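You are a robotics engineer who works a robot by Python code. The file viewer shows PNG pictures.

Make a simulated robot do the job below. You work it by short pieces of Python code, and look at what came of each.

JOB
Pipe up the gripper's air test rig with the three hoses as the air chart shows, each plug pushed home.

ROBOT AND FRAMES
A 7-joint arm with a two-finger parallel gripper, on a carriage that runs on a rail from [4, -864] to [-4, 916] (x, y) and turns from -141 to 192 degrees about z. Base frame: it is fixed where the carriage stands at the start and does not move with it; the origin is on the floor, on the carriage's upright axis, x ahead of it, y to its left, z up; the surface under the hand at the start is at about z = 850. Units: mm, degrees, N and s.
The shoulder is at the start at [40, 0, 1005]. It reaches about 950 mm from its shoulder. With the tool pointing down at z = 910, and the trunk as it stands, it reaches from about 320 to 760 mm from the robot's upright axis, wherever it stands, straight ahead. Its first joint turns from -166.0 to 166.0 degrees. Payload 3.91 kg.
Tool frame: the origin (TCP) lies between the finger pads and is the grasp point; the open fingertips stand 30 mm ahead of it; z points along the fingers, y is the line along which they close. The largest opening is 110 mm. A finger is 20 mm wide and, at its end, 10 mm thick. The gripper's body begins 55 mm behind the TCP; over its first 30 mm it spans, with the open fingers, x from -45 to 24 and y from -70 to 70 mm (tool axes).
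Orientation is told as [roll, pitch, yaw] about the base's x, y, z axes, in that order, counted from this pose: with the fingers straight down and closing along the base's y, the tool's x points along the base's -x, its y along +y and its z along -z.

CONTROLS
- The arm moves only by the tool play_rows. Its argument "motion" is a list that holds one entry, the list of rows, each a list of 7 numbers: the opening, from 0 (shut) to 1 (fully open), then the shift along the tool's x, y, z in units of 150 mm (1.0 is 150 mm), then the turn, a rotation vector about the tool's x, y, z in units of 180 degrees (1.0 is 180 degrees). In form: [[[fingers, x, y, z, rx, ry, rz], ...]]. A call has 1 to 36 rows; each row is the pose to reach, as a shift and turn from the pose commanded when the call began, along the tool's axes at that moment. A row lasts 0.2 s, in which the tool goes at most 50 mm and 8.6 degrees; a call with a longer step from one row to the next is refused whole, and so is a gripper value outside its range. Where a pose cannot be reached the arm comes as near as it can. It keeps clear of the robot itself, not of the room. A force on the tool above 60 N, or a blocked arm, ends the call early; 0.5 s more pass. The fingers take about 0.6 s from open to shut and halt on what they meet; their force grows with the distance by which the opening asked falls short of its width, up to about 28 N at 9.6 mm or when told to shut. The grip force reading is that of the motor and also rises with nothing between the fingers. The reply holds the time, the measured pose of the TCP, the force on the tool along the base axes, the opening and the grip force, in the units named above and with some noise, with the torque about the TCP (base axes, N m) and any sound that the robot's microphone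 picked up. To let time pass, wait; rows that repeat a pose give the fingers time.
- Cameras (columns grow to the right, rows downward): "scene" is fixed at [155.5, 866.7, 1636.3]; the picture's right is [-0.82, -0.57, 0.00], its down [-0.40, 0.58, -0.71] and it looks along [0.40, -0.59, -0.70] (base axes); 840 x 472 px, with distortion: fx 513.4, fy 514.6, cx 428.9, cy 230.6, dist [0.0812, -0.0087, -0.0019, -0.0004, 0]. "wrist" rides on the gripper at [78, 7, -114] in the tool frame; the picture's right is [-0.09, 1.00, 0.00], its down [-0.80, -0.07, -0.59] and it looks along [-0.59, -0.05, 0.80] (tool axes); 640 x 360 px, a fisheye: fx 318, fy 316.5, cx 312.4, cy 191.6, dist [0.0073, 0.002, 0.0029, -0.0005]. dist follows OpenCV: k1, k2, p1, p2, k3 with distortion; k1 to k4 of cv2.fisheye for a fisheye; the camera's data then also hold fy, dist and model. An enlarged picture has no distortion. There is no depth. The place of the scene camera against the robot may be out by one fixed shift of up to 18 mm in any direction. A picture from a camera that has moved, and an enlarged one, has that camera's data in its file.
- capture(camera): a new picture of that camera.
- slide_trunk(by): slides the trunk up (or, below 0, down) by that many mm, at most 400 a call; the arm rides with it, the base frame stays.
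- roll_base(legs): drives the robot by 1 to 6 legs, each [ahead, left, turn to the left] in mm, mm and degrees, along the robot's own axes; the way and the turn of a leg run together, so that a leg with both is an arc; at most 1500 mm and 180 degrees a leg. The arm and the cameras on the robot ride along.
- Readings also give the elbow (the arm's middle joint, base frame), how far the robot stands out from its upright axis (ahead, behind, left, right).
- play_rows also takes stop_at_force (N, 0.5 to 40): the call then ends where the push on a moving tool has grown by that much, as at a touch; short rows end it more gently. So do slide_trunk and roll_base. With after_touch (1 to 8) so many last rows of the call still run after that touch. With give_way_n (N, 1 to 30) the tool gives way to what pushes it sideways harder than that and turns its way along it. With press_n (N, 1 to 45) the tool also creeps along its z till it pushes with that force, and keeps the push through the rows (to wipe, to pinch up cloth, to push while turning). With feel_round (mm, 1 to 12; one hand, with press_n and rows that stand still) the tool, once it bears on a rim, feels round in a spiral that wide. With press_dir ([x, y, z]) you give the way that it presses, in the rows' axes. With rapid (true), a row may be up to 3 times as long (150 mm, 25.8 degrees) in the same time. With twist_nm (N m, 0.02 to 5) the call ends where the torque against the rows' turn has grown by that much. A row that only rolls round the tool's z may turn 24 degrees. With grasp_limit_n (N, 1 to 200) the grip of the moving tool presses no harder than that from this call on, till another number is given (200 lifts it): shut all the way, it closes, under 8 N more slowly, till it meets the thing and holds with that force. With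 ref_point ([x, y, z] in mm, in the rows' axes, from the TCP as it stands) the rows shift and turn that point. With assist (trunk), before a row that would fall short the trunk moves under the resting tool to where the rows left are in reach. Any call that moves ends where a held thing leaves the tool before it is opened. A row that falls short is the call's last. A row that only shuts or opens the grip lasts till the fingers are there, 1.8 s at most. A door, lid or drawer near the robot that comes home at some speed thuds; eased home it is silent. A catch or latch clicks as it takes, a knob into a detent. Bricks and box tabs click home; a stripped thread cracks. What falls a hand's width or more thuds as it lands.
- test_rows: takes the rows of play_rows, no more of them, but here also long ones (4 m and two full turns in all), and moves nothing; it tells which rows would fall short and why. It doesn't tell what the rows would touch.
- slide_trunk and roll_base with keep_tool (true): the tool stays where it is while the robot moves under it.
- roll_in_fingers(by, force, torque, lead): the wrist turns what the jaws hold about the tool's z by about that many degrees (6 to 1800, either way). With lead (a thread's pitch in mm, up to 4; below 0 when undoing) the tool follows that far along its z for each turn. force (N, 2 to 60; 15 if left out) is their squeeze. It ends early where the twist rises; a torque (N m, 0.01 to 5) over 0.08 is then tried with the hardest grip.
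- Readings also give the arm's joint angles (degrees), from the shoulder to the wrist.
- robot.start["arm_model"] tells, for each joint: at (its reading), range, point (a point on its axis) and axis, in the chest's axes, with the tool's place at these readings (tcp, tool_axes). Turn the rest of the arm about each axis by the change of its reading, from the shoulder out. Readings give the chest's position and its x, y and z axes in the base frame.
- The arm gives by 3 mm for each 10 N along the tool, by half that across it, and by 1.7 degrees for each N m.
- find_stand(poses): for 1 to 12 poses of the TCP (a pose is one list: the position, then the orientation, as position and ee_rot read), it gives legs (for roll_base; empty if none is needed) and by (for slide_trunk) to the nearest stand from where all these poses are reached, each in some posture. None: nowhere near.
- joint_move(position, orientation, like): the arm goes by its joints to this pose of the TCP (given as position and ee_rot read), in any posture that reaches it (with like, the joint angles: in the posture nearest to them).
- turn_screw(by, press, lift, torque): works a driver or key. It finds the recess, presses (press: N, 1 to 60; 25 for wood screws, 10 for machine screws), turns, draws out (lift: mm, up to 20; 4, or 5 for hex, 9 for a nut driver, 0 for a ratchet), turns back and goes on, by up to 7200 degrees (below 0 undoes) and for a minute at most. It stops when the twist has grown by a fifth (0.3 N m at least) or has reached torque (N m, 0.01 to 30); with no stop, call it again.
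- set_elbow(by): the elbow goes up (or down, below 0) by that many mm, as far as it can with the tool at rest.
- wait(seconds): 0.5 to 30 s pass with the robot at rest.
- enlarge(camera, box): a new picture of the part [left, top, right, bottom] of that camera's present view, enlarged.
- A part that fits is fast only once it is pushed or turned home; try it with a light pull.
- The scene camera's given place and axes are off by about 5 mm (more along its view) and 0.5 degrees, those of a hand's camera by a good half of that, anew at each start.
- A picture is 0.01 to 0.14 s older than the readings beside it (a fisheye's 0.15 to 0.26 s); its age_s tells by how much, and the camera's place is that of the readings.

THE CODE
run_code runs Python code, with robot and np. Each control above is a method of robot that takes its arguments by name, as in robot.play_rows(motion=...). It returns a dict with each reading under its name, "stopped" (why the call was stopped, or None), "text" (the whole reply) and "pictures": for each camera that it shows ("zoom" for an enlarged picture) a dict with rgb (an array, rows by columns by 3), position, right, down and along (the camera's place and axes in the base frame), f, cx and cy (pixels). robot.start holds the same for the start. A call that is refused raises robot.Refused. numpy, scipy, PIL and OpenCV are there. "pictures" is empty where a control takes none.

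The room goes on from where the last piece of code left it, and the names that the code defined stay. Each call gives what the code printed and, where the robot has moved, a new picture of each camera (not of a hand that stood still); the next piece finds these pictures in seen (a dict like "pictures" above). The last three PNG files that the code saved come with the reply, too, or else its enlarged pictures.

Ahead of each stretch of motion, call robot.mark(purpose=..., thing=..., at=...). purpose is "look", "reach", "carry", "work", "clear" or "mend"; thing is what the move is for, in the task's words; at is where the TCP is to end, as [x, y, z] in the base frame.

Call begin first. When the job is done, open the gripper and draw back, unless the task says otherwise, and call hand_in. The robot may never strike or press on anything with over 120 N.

Request:
begin()

```text
The code runs in /workdir/runs/start0.
t: 0.0
position: [436.0, 42.3, 1252.1]
ee_rot: [-0.1, -0.1, 0.0]
wrist_force: [-0.4, 0.5, 0.3]
torque: [0.02, 0.03, -0.02]
finger_gap: 110.1
grasp_force: 0.0
joint angles: [-9.1, 0.7, -3.2, 83.6, 0.0, 95.7, 5.9]
elbow: [82.0, 6.3, 1383.3]
trunk travel left (down, up): [-450.0, 140.0]
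robot x, y, heading: [2.2, 1.8, -0.0]
stands out: [480.0, 209.0, 1126.0, 1075.0]
chest position: [0.2, 0.0, 1005.1]
chest axes: [[1.0, 0.0, 0.0], [0.0, 1.0, 0.0], [0.0, 0.0, 1.0]]
at 0 s; pictures: scene, wrist
```

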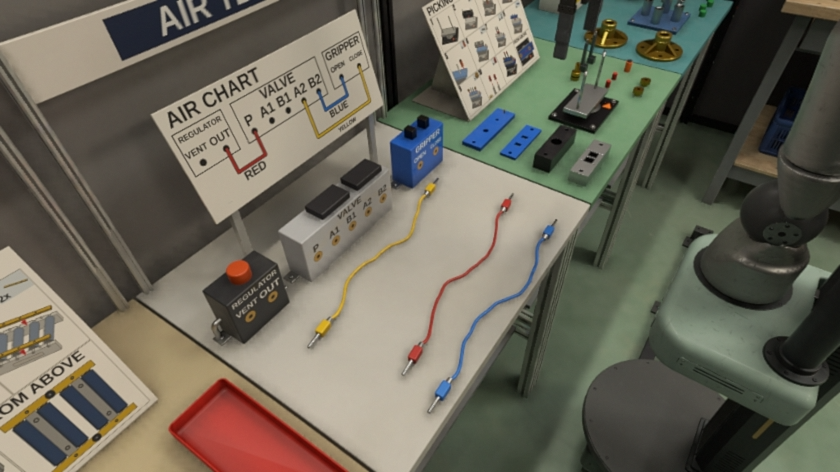

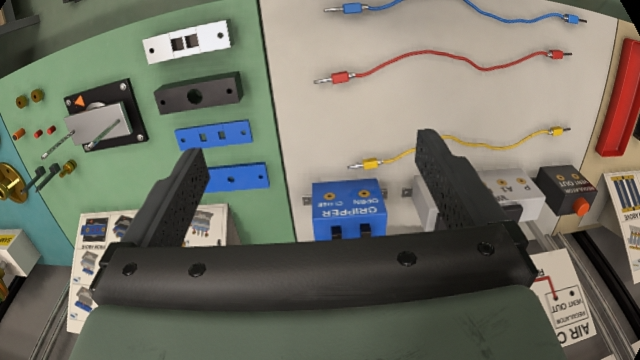

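```python
import pprint
s=robot.start
for k,v in s.items():
    if k not in('pictures','text'): print(k, v)
for c,p in s['pictures'].items():
    print(c,{k:v for k,v in p.items() if k!='rgb'})
r1=robot.enlarge(camera='scene',box=[140,0,400,230])
r2=robot.enlarge(camera='scene',box=[190,100,470,360])
r3=robot.enlarge(camera='scene',box=[290,290,480,430])
print({k:v for k,v in r3['pictures']['zoom'].items() if k!='rgb'}, r3['pictures']['zoom']['rgb'].shape)
```

```text
stopped None
t 0.0
position [436.0, 42.3, 1252.1]
ee_rot [-0.1, -0.1, 0.0]
wrist_force [-0.4, 0.5, 0.3]
torque [0.02, 0.03, -0.02]
finger_gap 110.1
grasp_force 0.0
joint angles [-9.1, 0.7, -3.2, 83.6, 0.0, 95.7, 5.9]
elbow [82.0, 6.3, 1383.3]
trunk travel left (down, up) [-450.0, 140.0]
robot x, y, heading [2.2, 1.8, -0.0]
stands out [480.0, 209.0, 1126.0, 1075.0]
chest position [0.2, 0.0, 1005.1]
chest axes [[1.0, 0.0, 0.0], [0.0, 1.0, 0.0], [0.0, 0.0, 1.0]]
arm_model {'at': [-9.11, 0.71, -3.21, 83.63, 0.04, 95.66, 5.9], 'range': [[-164.0, 164.0], [-84.0, 118.0], [-147.0, 147.0], [2.0, 147.0], [-164.0, 164.0], [-115.0, 115.0], [-172.0, 172.0]], 'point': [[40.0, 0.0, -160.0], [40.0, 0.0, 0.0], [41.4, 0.2, 114.0], [82.3, 4.6, 379.5], [192.6, 16.0, 428.5], [434.9, 41.1, 452.6], [434.9, 41.1, 382.6]], 'axis': [[0.0, 0.0, -1.0], [-0.1583, 0.9874, 0.0], [0.0123, 0.002, 0.9999], [-0.1027, 0.9947, -0.0007], [0.9899, 0.1022, 0.0986], [-0.1027, 0.9947, 0.0], [0.0, 0.0, -1.0]], 'slides': [False, False, False, False, False, False, False], 'tcp': [434.9, 41.1, 247.6], 'tool_axes': [[-1.0, 0.0001, 0.0], [0.0001, 1.0, 0.0], [0.0, 0.0, -1.0]]}
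scene {'position': array([ 155.5,  866.7, 1636.3]), 'right': array([-0.8246, -0.5657,  0.    ]), 'down': array([-0.3986,  0.581 , -0.7096]), 'along': array([ 0.4015, -0.5851, -0.7046]), 'f': 513.4, 'cx': 428.9, 'cy': 230.6, 'fy': 514.6, 'dist': array([ 0.0812, -0.0087, -0.0019, -0.0004,  0.    ]), 'model': 'radial', 'age_s': 0.023}
wrist {'position': array([ 355.6,   47.4, 1365.7]), 'right': array([ 0.0889,  0.996 , -0.001 ]), 'down': array([ 0.8016, -0.0709,  0.5937]), 'along': array([ 0.5913, -0.0536, -0.8047]), 'f': 318.0, 'cx': 312.4, 'cy': 191.6, 'fy': 316.5, 'dist': array([ 0.0073,  0.002 ,  0.0029, -0.0005]), 'model': 'fisheye', 'age_s': 0.151}
{'position': array([ 155.5,  866.7, 1636.3]), 'right': array([-0.8246, -0.5657,  0.    ]), 'down': array([-0.3986,  0.581 , -0.7096]), 'along': array([ 0.4015, -0.5851, -0.7046]), 'f': 1765.4, 'cx': 569.5, 'cy': -202.8, 'age_s': 0.023} (475, 840, 3)
at 0 s; pictures: 002_zoom.png, 003_zoom.png, 004_zoom.png
```

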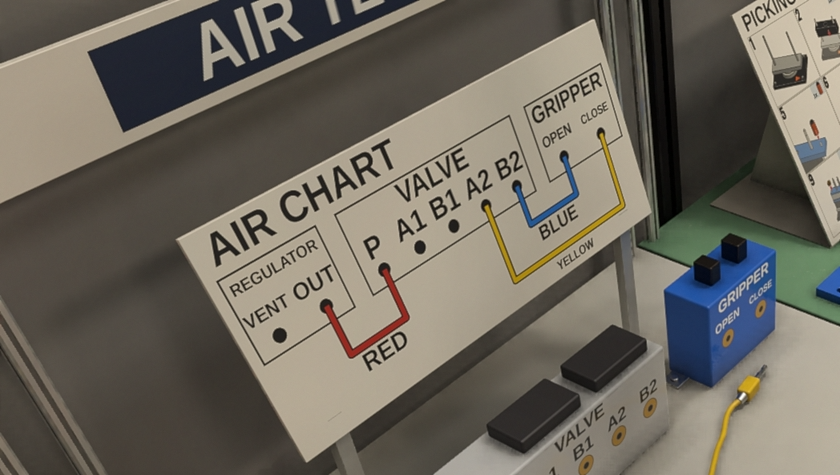

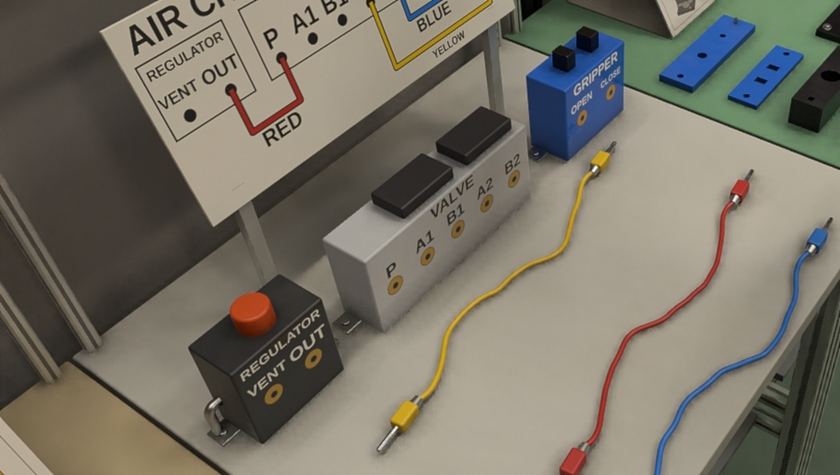

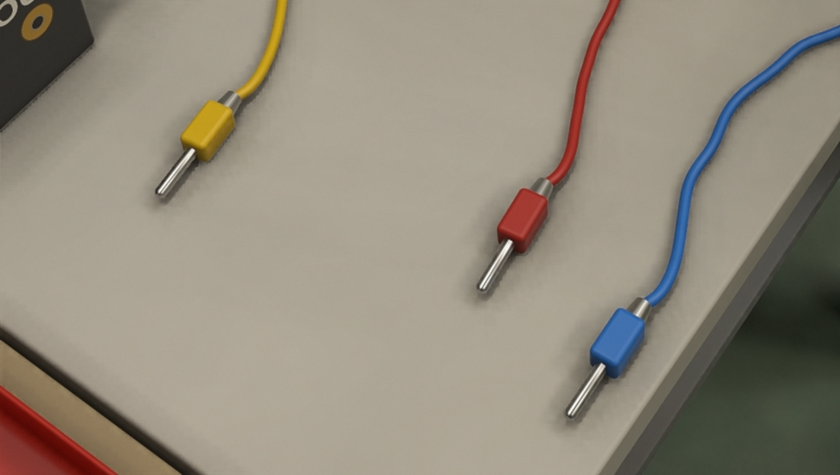

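```python
import cv2
from PIL import Image
from scipy.spatial.transform import Rotation as Rot
np.set_printoptions(precision=2,suppress=True,linewidth=150)
def camR(p): 
    M=np.array([p['right'],p['down'],p['along']],float).T
    U,_,Vt=np.linalg.svd(M); return U@Vt
def K(p): return np.array([[p['f'],0,p['cx']],[0,p.get('fy',p['f']),p['cy']],[0,0,1]],float)
def ray(p,uv):
    pts=np.array([[uv]],float)
    if p.get('model')=='fisheye': n=cv2.fisheye.undistortPoints(pts,K(p),np.array(p['dist'],float))[0,0]
    elif 'dist' in p: n=cv2.undistortPoints(pts,K(p),np.array(p['dist'],float))[0,0]
    else: n=[(uv[0]-p['cx'])/p['f'],(uv[1]-p['cy'])/p.get('fy',p['f'])]
    d=camR(p)@np.array([n[0],n[1],1.]); return np.array(p['position'],float),d/np.linalg.norm(d)
def onz(p,uv,z):
    o,d=ray(p,uv); return o+d*(z-o[2])/d[2]
def onplane(p,uv,p0,n):
    o,d=ray(p,uv); return o+d*((np.array(p0)-o)@n)/(d@n)
def proj(p,X):
    c=camR(p).T@(np.array(X,float)-p['position'])
    if p.get('model')=='fisheye': return cv2.fisheye.projectPoints(c.reshape(1,1,3),np.zeros(3),np.zeros(3),K(p),np.array(p['dist'],float))[0][0,0]
    if 'dist' in p: return cv2.projectPoints(c.reshape(1,1,3),np.zeros(3),np.zeros(3),K(p),np.array(p['dist'],float))[0][0,0]
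    return np.array([p['cx']+p['f']*c[0]/c[2],p['cy']+p.get('fy',p['f'])*c[1]/c[2]])
def tri(obs):
    A=np.zeros((3,3));b=np.zeros(3);rs=[ray(p,uv) for p,uv in obs]
    for o,d in rs:
        M=np.eye(3)-np.outer(d,d);A+=M;b+=M@o
    X=np.linalg.solve(A,b)
    return X,[float(np.linalg.norm(np.cross(X-o,d)).round(2)) for o,d in rs]
def zoom(cam,box): return robot.enlarge(camera=cam,box=[int(b) for b in box])['pictures']['zoom']
S0=robot.start['pictures']['scene'];W0=robot.start['pictures']['wrist']
zA=zoom('scene',[195,245,345,355])
zB=zoom('scene',[270,170,420,285])
zC=zoom('scene',[370,110,510,205])
```

```text
at 0 s; pictures: 005_zoom.png, 006_zoom.png, 007_zoom.png
```

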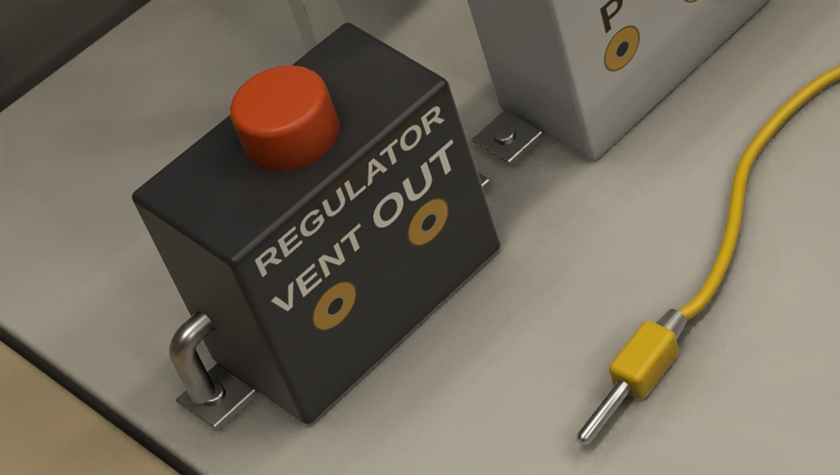

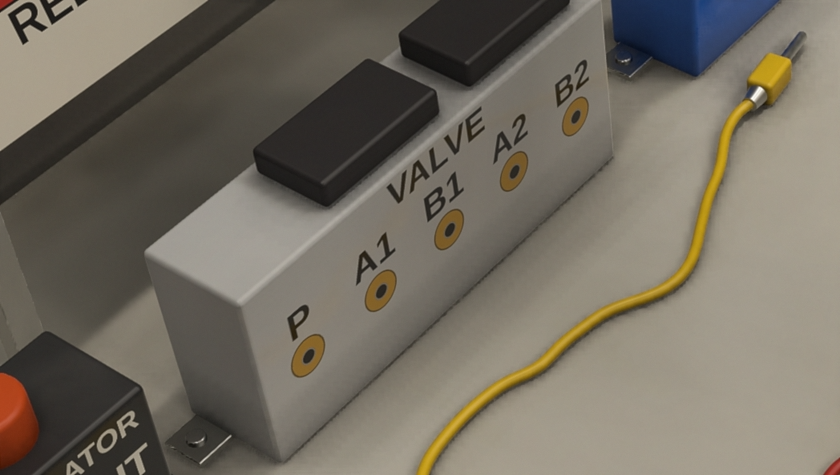

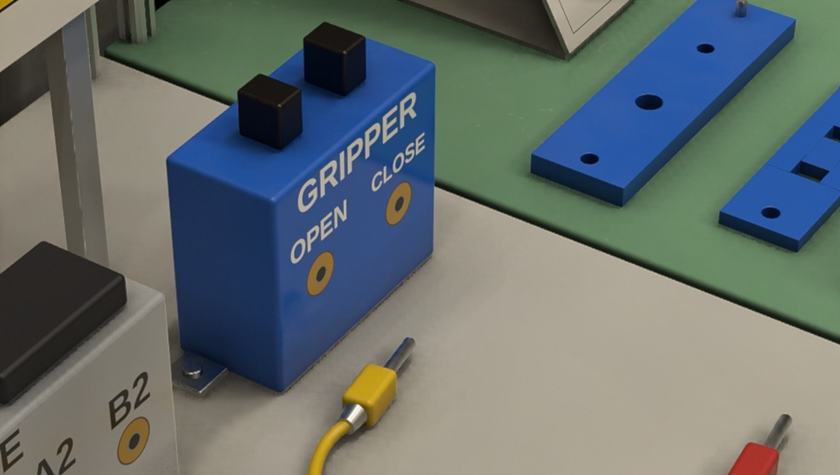

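```python
wA=zoom('wrist',[295,150,425,245])
wB=zoom('wrist',[470,115,620,230])
wC=zoom('wrist',[300,0,460,95])
```

```text
at 0 s; pictures: 008_zoom.png, 009_zoom.png, 010_zoom.png
```

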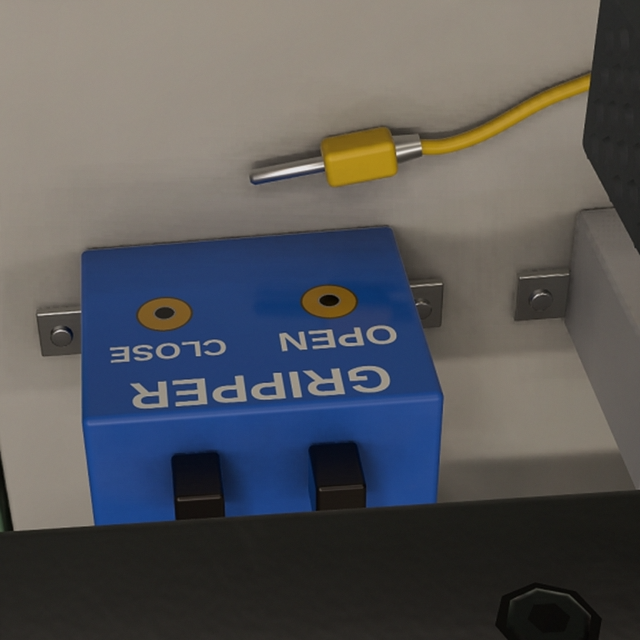

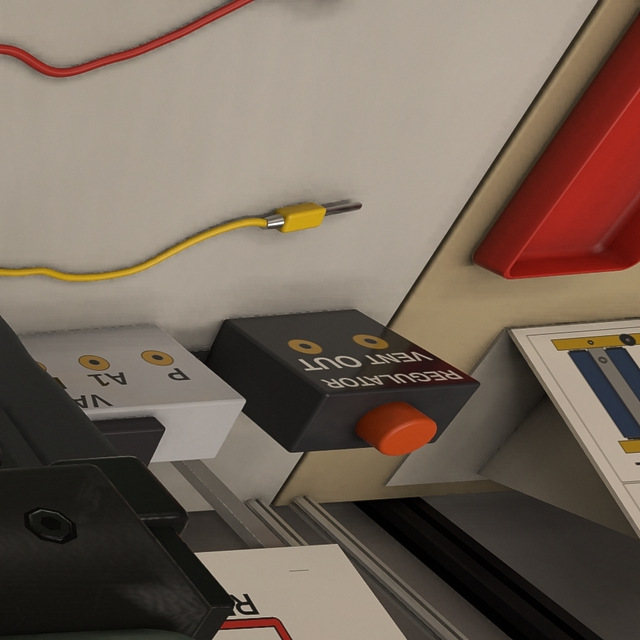

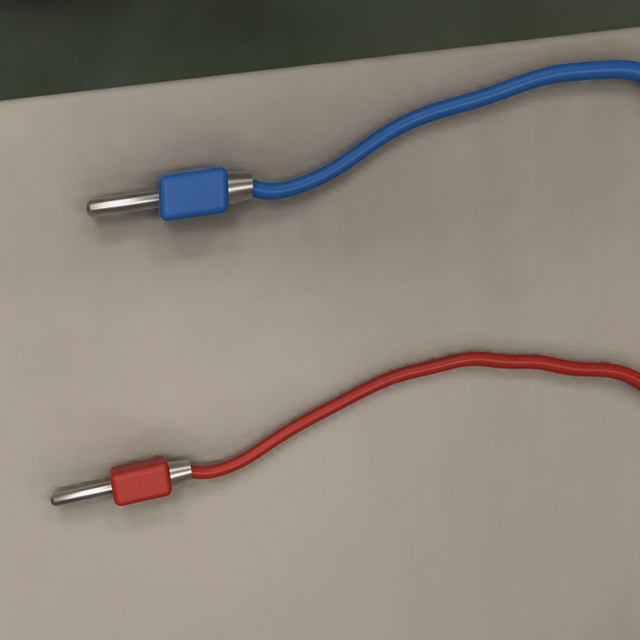

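```python
wD=zoom('wrist',[520,0,610,80])
zD=zoom('scene',[470,175,590,255])
zE=zoom('scene',[370,325,500,425])
for n,o in dict(CLOSE=[(zC,(399,203.5)),(wA,(164,313))],OPEN=[(zC,(321,273.5)),(wA,(329,300))],OUT=[(zA,(429,222)),(wB,(305,345))],VENT=[(zA,(335,305.5)),(wB,(371,341))],P=[(zB,(308,355.5)),(wB,(157,357))],A1=[(zB,(381,290.5)),(wB,(93.5,361.5))],
  ytipR=[(zC,(411,342)),(wA,(251,177))],ytipL=[(zA,(582,441)),(wB,(361,204))],gcorn=[(zC,(281,392)),(wA,(391,227))],gcorn2=[(zC,(434,255)),(wA,(83,250))],rc=[(zA,(308,424)),(wB,(356,310))],rc2=[(zA,(500,247)),(wB,(226,319))],vc=[(zB,(281,463)),(wB,(154,324))]).items():
    print(n,*tri(o))
```

```text
CLOSE [697.21  47.18 920.82] [1.17, 1.17]
OPEN [697.98 108.98 918.99] [1.2, 1.2]
OUT [702.73 554.79 907.49] [1.53, 1.53]
VENT [703.33 604.98 907.01] [1.21, 1.21]
P [702.33 440.42 909.87] [1.41, 1.41]
A1 [701.69 390.71 910.91] [1.5, 1.5]
ytipR [665.86  84.16 878.48] [0.29, 0.29]
ytipL [603.62 579.5  866.11] [0.26, 0.26]
gcorn [699.69 139.95 870.68] [0.61, 0.61]
gcorn2 [697.77  16.52 872.83] [0.0, 0.0]
rc [705.14 633.71 858.47] [0.37, 0.37]
rc2 [703.71 526.62 860.49] [0.74, 0.74]
vc [704.14 468.37 859.68] [0.85, 0.85]
at 0 s; pictures: 011_zoom.png, 012_zoom.png, 013_zoom.png
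```

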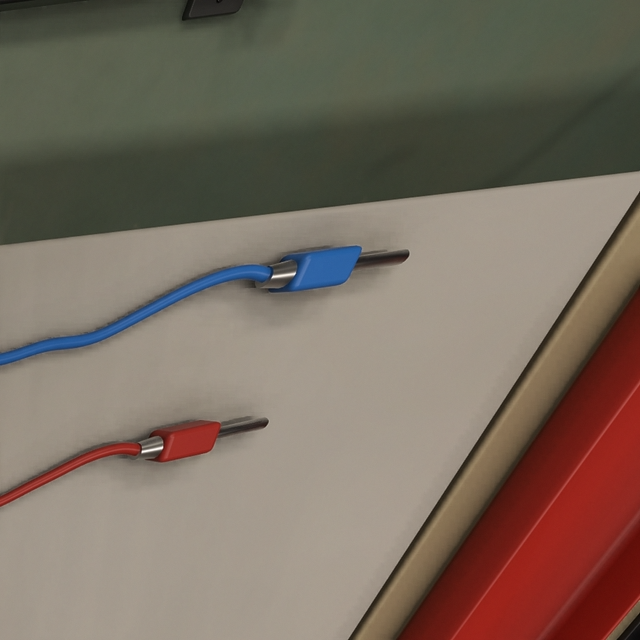

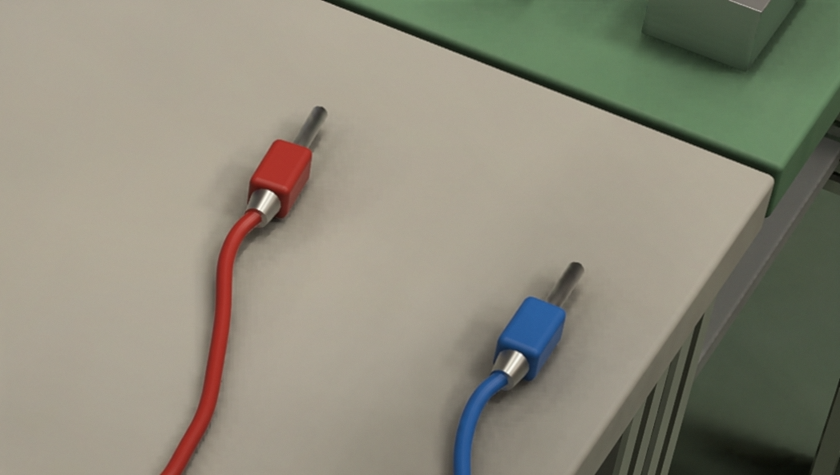

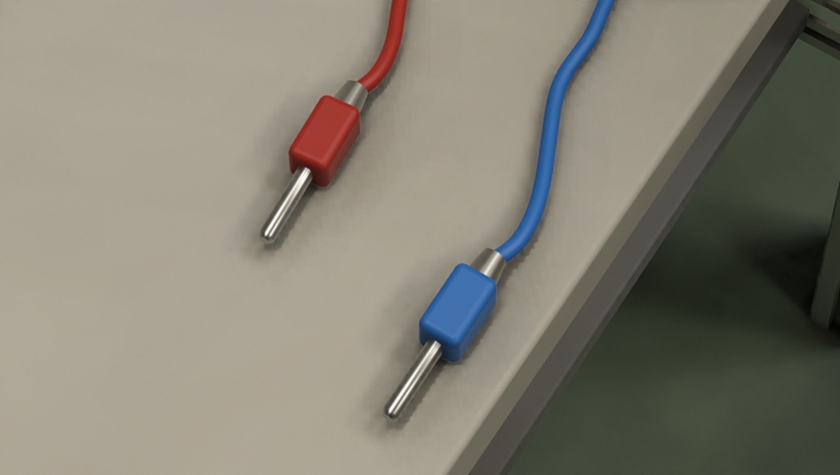

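```python
from scipy.optimize import least_squares
obs=dict(CLOSE=[(zC,(399,203.5)),(wA,(164,313))],OPEN=[(zC,(321,273.5)),(wA,(329,300))],OUT=[(zA,(429,222)),(wB,(305,345))],VENT=[(zA,(335,305.5)),(wB,(371,341))],P=[(zB,(308,355.5)),(wB,(157,357))],A1=[(zB,(381,290.5)),(wB,(93.5,361.5))],
  yR=[(zC,(410,343)),(wA,(252,177))],yL=[(zA,(583,439)),(wB,(359,204))],rR=[(zD,(320,112)),(wC,(53,498))],bR=[(zD,(576,268)),(wC,(89,208))],rL=[(zE,(268,237)),(wD,(265,421))],bL=[(zE,(392,413)),(wD,(406,255))],
  g1=[(zC,(281,392)),(wA,(391,227))],g2=[(zC,(434,255)),(wA,(83,250))],r1=[(zA,(308,424)),(wB,(356,310))],r2=[(zA,(500,247)),(wB,(226,319))],v1=[(zB,(281,463)),(wB,(154,324))],v2=[(zB,(613,157)),(wA,(578,210))],
  gt1=[(zC,(275,201)),(wA,(442,393))],gt2=[(zC,(435,64)),(wA,(85,421))],rt1=[(zA,(236,262)),(wB,(480,383))],rt2=[(zA,(446,82)),(wB,(326,393))],vt1=[(zB,(240,305)),(wB,(245,400))])
def adj(p,dt,dr):
    q=dict(p);R=Rot.from_rotvec(np.radians(dr)).as_matrix()@camR(p)
    q['position']=p['position']+dt;q['right'],q['down'],q['along']=R.T;return q
names=list(obs)
X0=np.array([tri(obs[n])[0] for n in names])
def res(v):
    r=[];X=v[15:].reshape(-1,3);zt,zp,zh=v[12:15]
    for n,x in zip(names,X):
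        (a,ua),(b,ub)=obs[n]
        r+=list((proj(adj(a,v[:3],v[3:6]),x)-ua)/1.5)+list((proj(adj(b,v[6:9],v[9:12]),x)-ub)/1.5)
        if n in('g1','g2','r1','r2','v1','v2'): r.append((x[2]-zt)/.5)
        if n[-1] in 'RL': r.append((x[2]-zp)/.5)
        if n[0].isupper(): r.append((x[2]-zh)/.2)
    r+=list(v[:3]/11)+list(v[3:6]/.4)+list(v[6:9]/2)+list(v[9:12]/.25)+[(zt-850)/4]
    return np.array(r)
sol=least_squares(res,np.r_[np.zeros(12),850,860,900,X0.ravel()])
v=sol.x;print(v[:15],sol.cost)
for n,x in zip(names,v[15:].reshape(-1,3)):print(n,x)
SC=(v[:3].copy(),v[3:6].copy())
z1=zoom('scene',[520,0,640,70]); w1=zoom('wrist',[80,120,240,320]); w2=zoom('wrist',[390,110,560,300])
```

```text
[  0.86   8.13 -11.76   0.28  -0.39   0.04  -0.03  -0.27   0.15   0.26  -0.     0.01 850.94 858.43 900.19] 8.218032318834313
CLOSE [711.52  48.91 900.21]
OPEN [711.05 113.24 900.21]
OUT [708.94 567.29 900.17]
VENT [709.   617.63 900.19]
P [709.85 452.1  900.18]
A1 [709.89 401.81 900.18]
yR [678.51  88.28 858.31]
yL [609.03 591.59 858.37]
rR [506.93  39.16 858.47]
bR [390.01  64.03 858.43]
rL [443.2  543.01 858.41]
bL [372.25 571.5  858.58]
g1 [712.58 145.28 851.24]
g2 [712.36  17.31 850.89]
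r1 [710.81 646.52 851.04]
r2 [710.76 538.98 851.04]
v1 [711.13 480.5  850.71]
v2 [711.7  222.74 850.71]
gt1 [710.85 145.35 960.07]
gt2 [712.46  17.61 959.72]
rt1 [709.94 645.62 958.82]
rt2 [711.11 538.81 958.19]
vt1 [710.79 480.72 958.31]
at 0 s; pictures: 014_zoom.png, 015_zoom.png, 016_zoom.png
```

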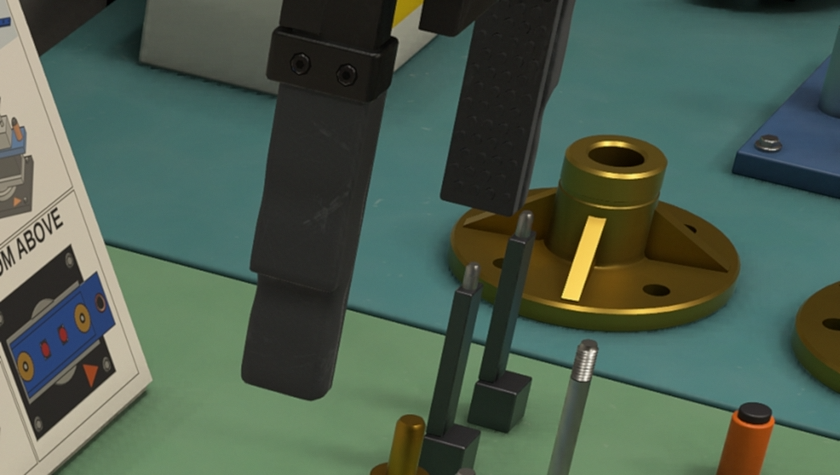

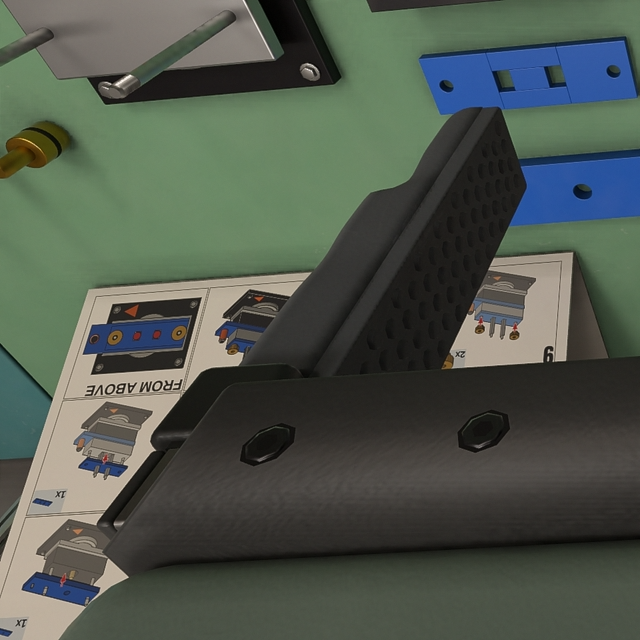

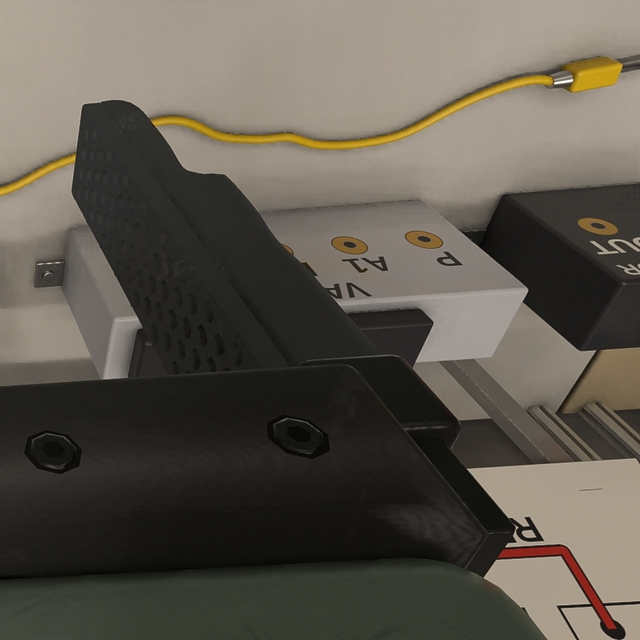

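```python
WC=(v[6:9].copy(),v[9:12].copy())
def sc(p): return adj(p,*SC)
def w0(p): return adj(p,*WC)
for n,uv in dict(P=(308,355.5),A1=(381,290.5),B1=(449.5,229.5),A2=(514,171.5),B2=(575.5,116.5)).items(): print(n,onz(sc(zB),uv,900.2))
# plug rear (cone end)
for n,o in dict(yR=[(zC,(346,424)),(wA,(421,146))],yL=[(zA,(684,315)),(wB,(266,222))],rR=[(zD,(255,216)),(wC,(191,470))],bR=[(zD,(501,378)),(wC,(253,187))],rL=[(zE,(362,88)),(wD,(141,448))],bL=[(zE,(499,256)),(wD,(270,274))]).items():
    X,e=tri([(sc(o[0][0]),o[0][1]),(w0(o[1][0]),o[1][1])]); tip=v[15:].reshape(-1,3)[names.index(n)]
    d=tip-X;print(n,X,e,np.linalg.norm(d),np.degrees(np.arctan2(d[1],d[0])))
print('blue R top',[onz(w0(wC),u,866) for u in [(159,174),(226,166),(228,213),(161,221)]], [onz(w0(wC),u,858.4) for u in [(120,196),(121,214),(86,208)]])
# chart
for n,o in dict(chartBL=[(S0,(217,224)),(wB,(338,544))],knob=[(zA,(281,101)),(wB,(402,430))]).items():
    print(n,tri([(sc(o[0][0]),o[0][1]),(w0(o[1][0]),o[1][1])]))
pts=[(332,318),(341,305),(345,285),(358,267),(378,257),(393,244),(408,238),(415,218),(420,200),(426,193)]
Q=np.array([onz(sc(S0),u,854) for u in pts]);print(Q,np.linalg.norm(np.diff(Q,axis=0),axis=1).sum())
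print('table',[onz(sc(S0),u,851) for u in [(590,204),(418,470),(137,297),(381,122)]])
for th in (20,30):
  print(th,robot.find_stand(poses=[[600,545,880,0,-th,90],[680,300,920,0,-th,0],[680,49,920,0,-th,0]])['text'])
```

```text
P [709.9 452.2 900.2]
A1 [710.  401.9 900.2]
B1 [710.11 351.88 900.2 ]
A2 [710.48 301.75 900.2 ]
B2 [710.7  251.43 900.2 ]
yR [669.05 154.48 860.08] [0.07, 0.07] 66.89751066224635 -81.86840002185463
yL [615.9  524.74 859.82] [0.38, 0.38] 67.21214512777864 95.87198474340633
rR [499.03 105.55 859.55] [0.12, 0.12] 66.86267667537453 -83.21349076031852
bR [388.22 131.33 859.86] [0.38, 0.38] 67.34213714180152 -88.47670305497999
rL [450.22 477.2  860.34] [0.36, 0.36] 66.2128653729701 96.08459762421671
bL [373.88 505.33 859.98] [0.48, 0.48] 66.20726737105055 91.41547015512735
blue R top [array([380.43,  92.55, 866.  ]), array([380.15, 119.39, 866.  ]), array([396.24, 120.44, 866.  ]), array([396.59,  93.  , 866.  ])] [array([386.93,  77.02, 858.4 ]), array([393.25,  77.15, 858.4 ]), array([389.85,  62.77, 858.4 ])]
chartBL (array([ 817.8 ,  557.82, 1011.57]), [0.1, 0.1])
knob (array([738.27, 591.51, 976.9 ]), [2.32, 2.32])
[[619.56 522.66 854.  ]
 [625.51 491.63 854.  ]
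 [650.87 451.51 854.  ]
 [659.83 402.41 854.  ]
 [643.62 359.19 854.  ]
 [640.51 313.26 854.  ]
 [624.95 281.79 854.  ]
 [648.25 223.97 854.  ]
 [673.28 169.52 854.  ]
 [675.78 142.05 854.  ]] 406.11951599117424
table [array([352.53, -32.97, 851.  ]), array([338.9 , 648.33, 851.  ]), array([953.47, 685.19, 851.  ]), array([945.01, -33.13, 851.  ])]
20 legs: [[-1.0, 229.1, 0.0]]
by: 100.0
30 legs: [[-1.0, 230.1, 0.0]]
by: 0.0
at 0 s; pictures: scene, wrist
```

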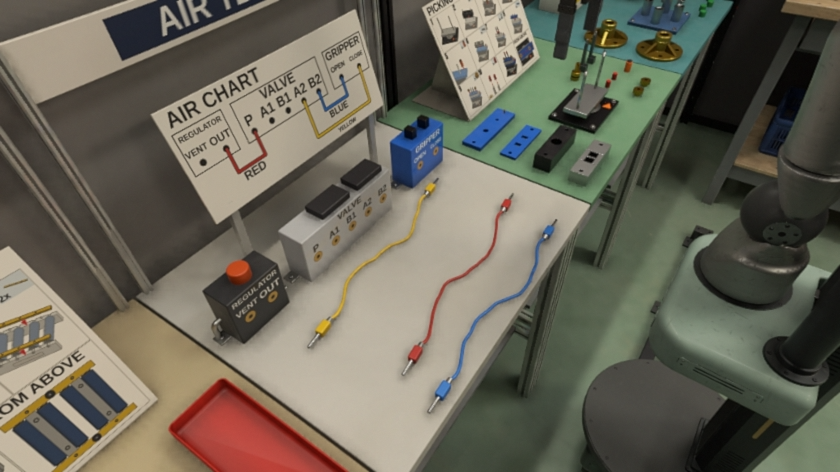

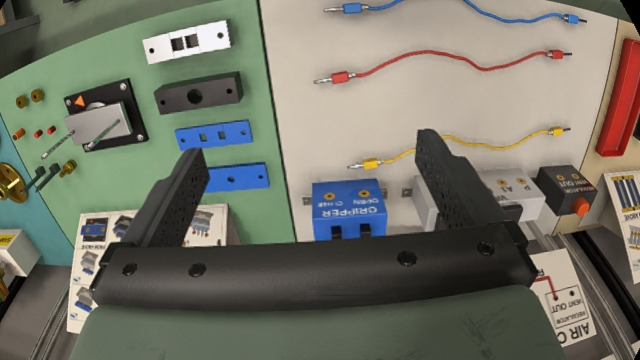

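```python
R0=np.diag([-1.,1,-1])
def Rof(rpy): return Rot.from_euler('xyz',rpy,degrees=True).as_matrix()@R0
def rpyof(R): return Rot.from_matrix(R@R0).as_euler('xyz',degrees=True)
am=robot.start['arm_model']
def fk(q,full=False):
    T=np.eye(4);P=[]
    for i in range(7):
        a=np.array(am['axis'][i]);p=np.array(am['point'][i]);P.append(T[:3,:3]@p+T[:3,3])
        R=Rot.from_rotvec(a/np.linalg.norm(a)*np.radians(q[i]-am['at'][i])).as_matrix()
        M=np.eye(4);M[:3,:3]=R;M[:3,3]=p-R@p;T=T@M
    pos=T[:3,:3]@np.array(am['tcp'])+T[:3,3];R=T[:3,:3]@np.array(am['tool_axes']).T
    return (pos,R,P) if full else (pos,R)
lo,hi=np.array(am['range']).T
def ik(pos,rpy,chest,q0=am['at']):
    Rt=Rof(rpy)
    def f(q):
        p,R=fk(q);return np.r_[p+chest-pos,Rot.from_matrix(R@Rt.T).as_rotvec()*300,0.003*q[2]]
    s=least_squares(f,q0,bounds=(lo,hi));return s.x,np.linalg.norm(s.fun[:6])
TH=20
poses=[[613,540,883,0,-TH,96],[686,302,923,0,-TH,0],[620,220,883,0,-TH,-60],[686,49,923,0,-TH,0],[501,92,883,0,-TH,-83],[686,452,923,0,-TH,0],[448,490,883,0,-TH,96],[686,567,923,0,-TH,0],[373,518,883,0,-TH,91],[686,251,923,0,-TH,0],[389,117,883,0,-TH,-88],[686,113,923,0,-TH,0]]
print(robot.find_stand(poses=poses)['text'])
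for ch in ([0,320,1005],):
  for p in poses: print(p,*ik(np.array(p[:3]),p[3:],np.array(ch)))
```

```text
legs: [[-1.3, 304.1, 0.0]]
by: 100.0
[613, 540, 883, 0, -20, 96] [-14.52  42.93   0.    83.23  24.9   53.47 -96.4 ] 3.69455396670865e-13
[686, 302, 923, 0, -20, 0] [ 1.79 36.69 -0.   87.57  1.06 35.75 -2.54] 1.8053111248845812e-12
[620, 220, 883, 0, -20, -60] [  4.12  36.11  -0.    96.14 -26.54  39.3   75.34] 8.695971533036804e-12
[686, 49, 923, 0, -20, 0] [ 25.2   45.6   -0.    71.14  11.76  45.64 -32.14] 3.5828406765148465e-13
[501, 92, 883, 0, -20, -83] [ 19.29  28.35  -0.   110.42 -31.24  36.24  88.33] 8.334809996775252e-12
[686, 452, 923, 0, -20, 0] [-12.91  38.72  -0.    83.88  -7.11  38.07  17.76] 2.562256423191401e-13
[448, 490, 883, 0, -20, 96] [ -13.58   22.65    0.    120.53   32.76   38.81 -108.58] 1.1278677568646722e-12
[686, 567, 923, 0, -20, 0] [-23.22  44.03  -0.    74.08 -11.19  43.95  30.06] 2.372425020757551e-13
[373, 518, 883, 0, -20, 91] [ -20.94   15.21    0.    133.03   39.12   30.65 -103.87] 1.9846679659872144e-12
[686, 251, 923, 0, -20, 0] [ 6.83 37.22 -0.   86.62  3.95 36.35 -9.61] 3.5403829000954344e-13
[389, 117, 883, 0, -20, -88] [ 20.98  16.64  -0.   130.68 -38.56  30.34 100.24] 1.4185051444501957e-12
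[686, 113, 923, 0, -20, 0] [ 19.77  41.78  -0.    78.26  10.07  41.49 -26.24] 9.456241376648084e-14
at 0 s; pictures: scene, wrist
```

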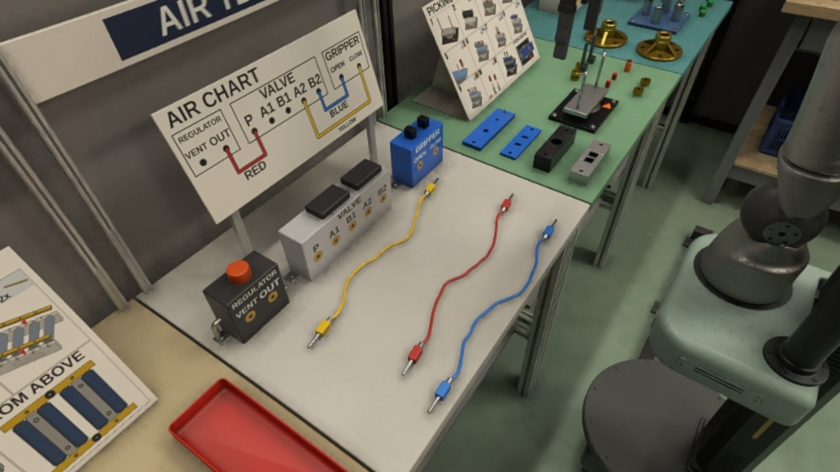

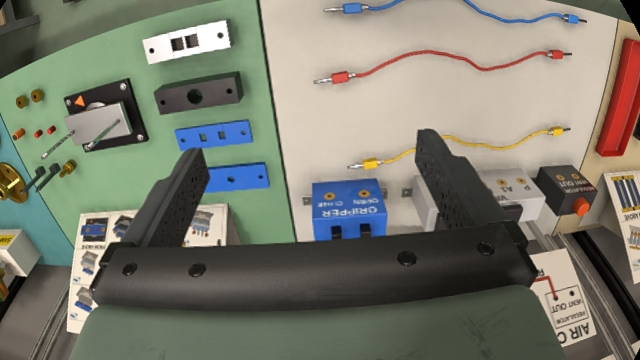

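```python
def show(r,keys=('t','position','ee_rot','wrist_force','torque','finger_gap','grasp_force','stopped')):
    print({k:r.get(k) for k in keys})
robot.mark(purpose='reach',thing='yellow hose',at=[435,347,1252])
r=robot.roll_base(legs=[[-1.3,305,0]]);print(r['text']);last=r
print(robot.find_stand(poses=poses)['text'])
```

```text
t: 2.3
position: [434.0, 343.2, 1253.5]
ee_rot: [-0.1, -0.1, 0.0]
wrist_force: [0.4, -0.2, 0.5]
torque: [0.01, 0.01, -0.02]
finger_gap: 110.1
grasp_force: 0.0
joint angles: [-9.1, 0.7, -3.2, 83.6, 0.0, 95.7, 5.9]
elbow: [79.1, 305.2, 1385.8]
trunk travel left (down, up): [-450.0, 140.0]
robot x, y, heading: [0.5, 299.5, -0.2]
stands out: [480.0, 209.0, 824.0, 1377.0]
chest position: [-0.1, 302.6, 1005.1]
chest axes: [[1.0, 0.0, 0.0], [0.0, 1.0, -0.0001], [0.0, 0.0001, 1.0]]
legs: []
by: 100.0
at 2 s; pictures: scene, wrist
```

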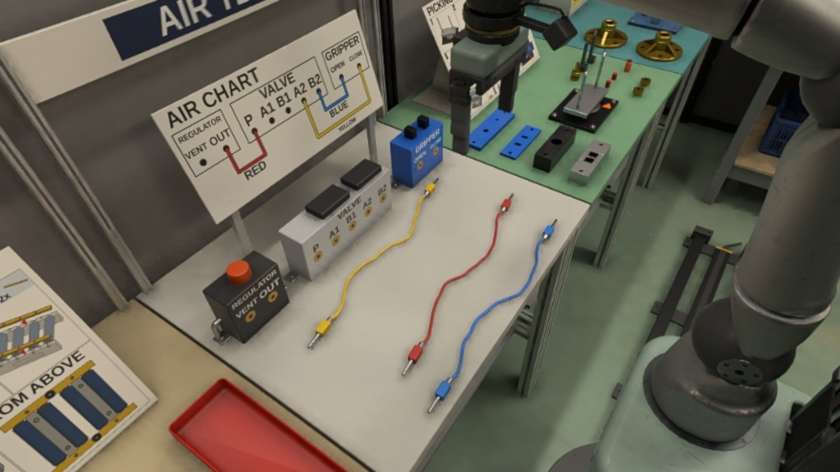

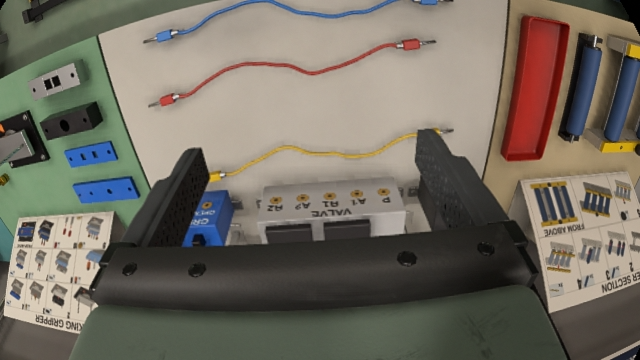

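```python
for i in range(5):
    c=robot.capture(camera='wrist');p=c['pictures']['wrist']
    print([k for k in c] if i==0 else '',c.get('t'),c.get('position'),c.get('ee_rot'),p['position'],p['along'].tolist(),p['right'].tolist())
W1=p
hz=zoom('scene',[420,0,620,160])
wE=zoom('wrist',[255,150,415,250])
wF=zoom('wrist',[340,0,480,140])
def relrow(P0,Rc,P,R,g): return [float(g)]+list(Rc.T@(np.array(P)-P0)/150)+list(Rot.from_matrix(Rc.T@R).as_rotvec()/np.pi)
P0=np.array(r['position']);Rc=Rof(r['ee_rot'])
for i in range(0,12,2):
    t=robot.test_rows(motion=[[relrow(P0,Rc,np.array(p[:3])+[0,0,dz],Rof(p[3:]),1) for p,dz in [(poses[i],80),(poses[i],0),(poses[i],80),(poses[i+1],0)]]]);print(i,t['text'])
```

```text
['stopped', 'text', 'taken', 'pictures'] None None None [ 354.6  349.8 1365.3] [0.592, -0.0516, -0.8043] [0.0879, 0.9961, 0.0008]
 None None None [ 354.6  349.8 1365.3] [0.592, -0.0516, -0.8043] [0.0879, 0.9961, 0.0008]
 None None None [ 354.6  349.8 1365.3] [0.592, -0.0516, -0.8043] [0.0879, 0.9961, 0.0008]
 None None None [ 354.6  349.8 1365.3] [0.592, -0.0516, -0.8043] [0.0879, 0.9961, 0.0008]
 None None None [ 354.6  349.8 1365.3] [0.592, -0.0516, -0.8043] [0.0879, 0.9961, 0.0008]
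0 every row is in reach
2 every row is in reach
4 every row is in reach
6 every row is in reach
8 every row is in reach
10 every row is in reach
at 2 s; pictures: scene, wrist, 030_zoom.png, 031_zoom.png, 032_zoom.png
```

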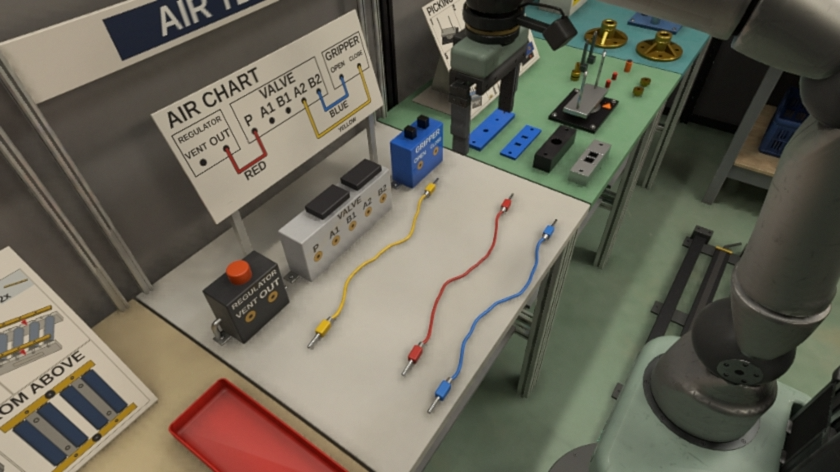

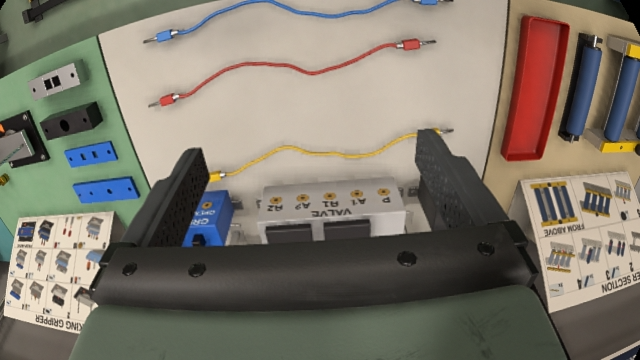

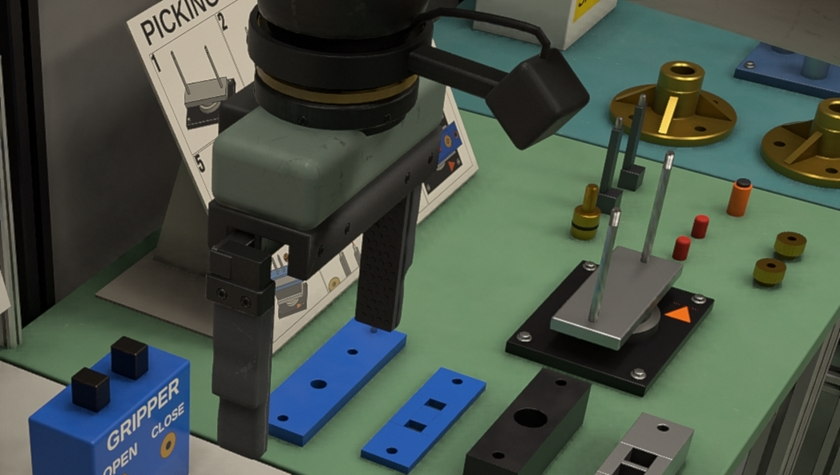

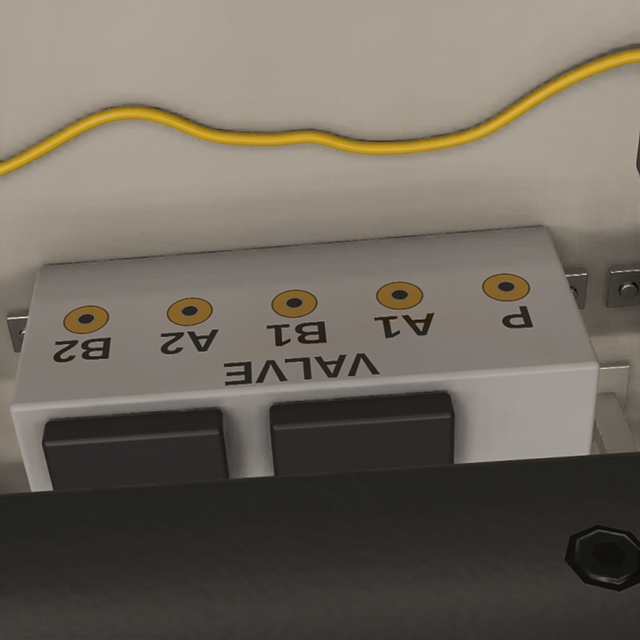

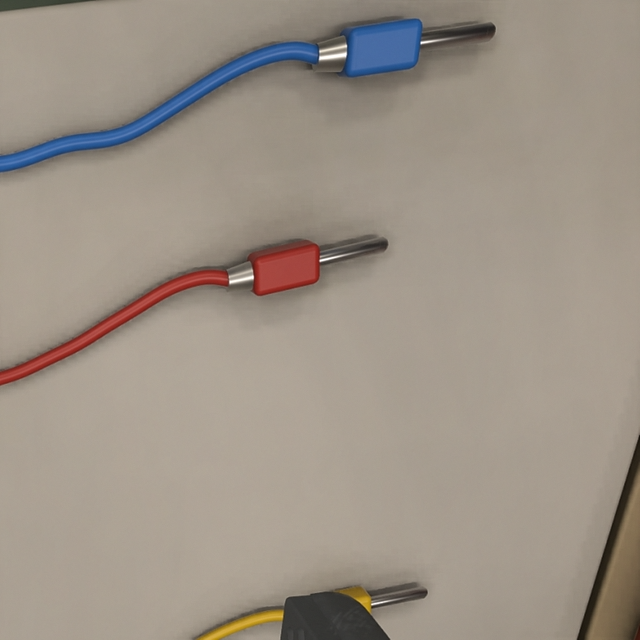

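```python
T0=np.array([435.1,41.1,1252.7])
for z_,y_,us in((w1,-55,[(499,108),(526,185)]),(w2,55,[(83,104),(72,193)])):
    for x_,u in zip((10,-10),us):
        X=T0+R0@np.array([x_,y_,30]);print(proj(z_,X),u,R0.T@(onz(z_,u,X[2])-T0),z_['f'])
print('P',tri([(wE,(506,286.5)),(wB,(157,357))]),'A1',tri([(wE,(400,295)),(wB,(93.5,361.5))]))
print('v1',tri([(wE,(546,226)),(wB,(154,324))]),'v2',tri([(wE,(41,265)),(wA,(578,210))]))
print('yL',tri([(wF,(426,591)),(wB,(359,204))]),'rL',tri([(wF,(386,243)),(wD,(265,421))]),'bL',tri([(wF,(494,30)),(wD,(406,255))]))
for n,uv in dict(P=(506,286.5),A1=(400,295),B1=(294.5,303),A2=(190,311),B2=(86,319)).items(): print(n,onz(w0(wE),uv,900.2))
```

```text
[517.54  98.84] (499, 108) [  8.3  -59.38  30.  ] 787.9
[544.39 181.07] (526, 185) [-10.65 -59.28  30.  ] 787.9
[89.88 98.06] (83, 104) [ 8.89 53.85 30.  ] 813.5
[ 77.86 189.28] (72, 193) [-10.78  53.91  30.  ] 813.5
P (array([712.46, 452.65, 895.2 ]), [0.63, 0.63]) A1 (array([712.74, 402.23, 895.25]), [0.86, 0.86])
v1 (array([715.95, 482.89, 842.06]), [0.61, 0.61]) v2 (array([714.91, 221.74, 845.88]), [0.4, 0.4])
yL (array([611.69, 595.04, 850.17]), [0.54, 0.54]) rL (array([444.19, 545.22, 851.65]), [0.16, 0.16]) bL (array([372.68, 574.4 , 851.77]), [0.11, 0.11])
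P [709.89 453.65 900.2 ]
A1 [710.34 403.66 900.2 ]
B1 [710.51 353.45 900.2 ]
A2 [710.72 303.29 900.2 ]
B2 [710.96 252.93 900.2 ]
at 2 s; pictures: none, as the robot has not moved
```

```python
from scipy.interpolate import PchipInterpolator, CubicSpline
CP=np.array([434.0,343.5,1252.7]);CE=np.array([0.,0,0]);CG=1.0
LOG=[]
def play(seq,**kw):
    """seq: list of (pos,rpy,g) in base frame"""
    global CP,CE,CG,last
    Rc=Rof(CE)
    rows=[relrow(CP,Rc,p,Rof(e),g) for p,e,g in seq]
    r=robot.play_rows(motion=[rows],**kw);last=r
    CP,CE,CG=np.array(seq[-1][0],float),np.array(seq[-1][1],float),seq[-1][2]
    if r['stopped']:
        print('STOP',r['stopped']);CP=np.array(r['position'],float)
    LOG.append((CP.copy(),CE.copy(),{k:v for k,v in r.items() if k!='pictures'}))
    print('cmd',CP,CE);show(r)
    return r
def plan(wps,g=None,vmax=38,wmax=7.,nmin=3,gfrac=(0,0.6)):
    """smooth path from the commanded pose through waypoints [x,y,z,r,p,y]"""
    W=np.array([np.r_[CP,CE]]+[np.array(w,float) for w in wps])
    d=[max(np.linalg.norm(b[:3]-a[:3])/vmax,np.linalg.norm(b[3:]-a[3:])/wmax,1e-3) for a,b in zip(W[:-1],W[1:])]
    s=np.r_[0,np.cumsum(d)];f=PchipInterpolator(s,W)
    u=np.linspace(0,s[-1],400);Q=f(u);dd=np.maximum(np.linalg.norm(np.diff(Q[:,:3],axis=0),axis=1)/vmax,np.linalg.norm(np.diff(Q[:,3:],axis=0),axis=1)/wmax)+1e-9
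    L=np.r_[0,np.cumsum(dd)]
    n=max(nmin,int(np.ceil(L[-1]+2)))
    w=np.minimum(1,np.minimum(np.arange(1,n+1),np.arange(n,0,-1))/3.);t=np.cumsum(w)/w.sum()
    Q=f(np.interp(t*L[-1],L,u));g=CG if g is None else g
    gs=CG+(g-CG)*np.clip((np.arange(1,n+1)/n-gfrac[0])/(gfrac[1]-gfrac[0]),0,1)
    return [(q[:3],q[3:],float(gg)) for q,gg in zip(Q,gs)]
ZT=850.
def grasp_pose(c,yaw,back=2.5,clear=1.8):
    a=np.array([np.cos(np.radians(yaw)),np.sin(np.radians(yaw)),0]);e=np.array([0,-TH,yaw]);tz=Rof(e)[:,2]
    ztip=ZT+clear+10*np.sin(np.radians(TH))
    onaxis=np.array([c[0],c[1],ZT+8])-back*a
    tip=onaxis+tz*(ztip-onaxis[2])/tz[2]
    return tip-30*tz,e
gp,ge=grasp_pose([614,549.5],96)
pre=gp+np.array([0,0,55])-Rof(ge)[:,2]*0
print(gp,pre)
seq=plan([np.r_[pre,ge]],g=38/110);print(len(seq))
robot.mark(purpose='reach',thing='yellow hose plug',at=list(gp))
r=play(seq)
```

```text
[615.23 537.82 883.41] [615.23 537.82 938.41]
17
cmd [615.23 537.82 938.41] [  0. -20.  96.]
{'t': 6.1, 'position': [615.3, 536.9, 937.8], 'ee_rot': [0.0, -20.0, 96.2], 'wrist_force': [-0.6, 0.1, 0.8], 'torque': [0.0, 0.01, 0.0], 'finger_gap': 39.4, 'grasp_force': 0.1, 'stopped': None}
at 6 s; pictures: scene, wrist
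```

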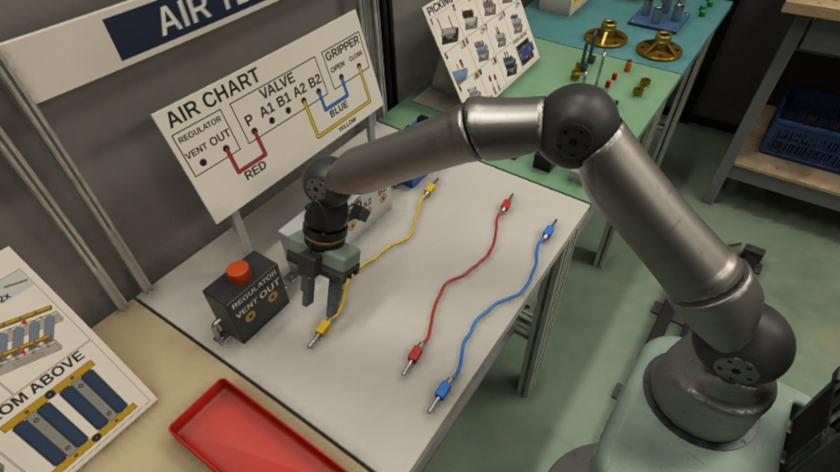

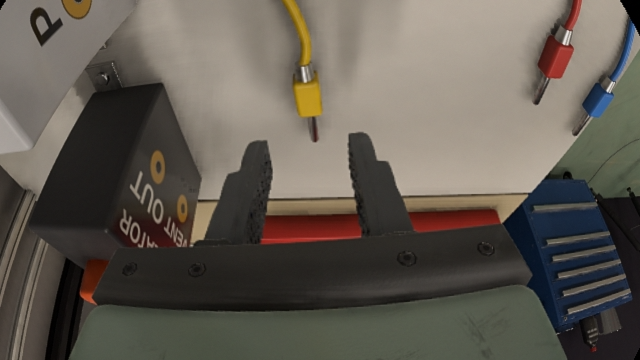

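```python
W2=seen['wrist'];S2=seen['scene']
xA=zoom('wrist',[235,45,390,200])
xB=zoom('wrist',[70,70,230,240])
xC=zoom('scene',[265,255,395,355])
print(W2['position'],Rof(CE).T@(W2['position']-CP))
```

```text
[ 619.9  426.5 1017.1] [  77.58    6.99 -111.97]
at 6 s; pictures: 042_zoom.png, 043_zoom.png, 044_zoom.png
```

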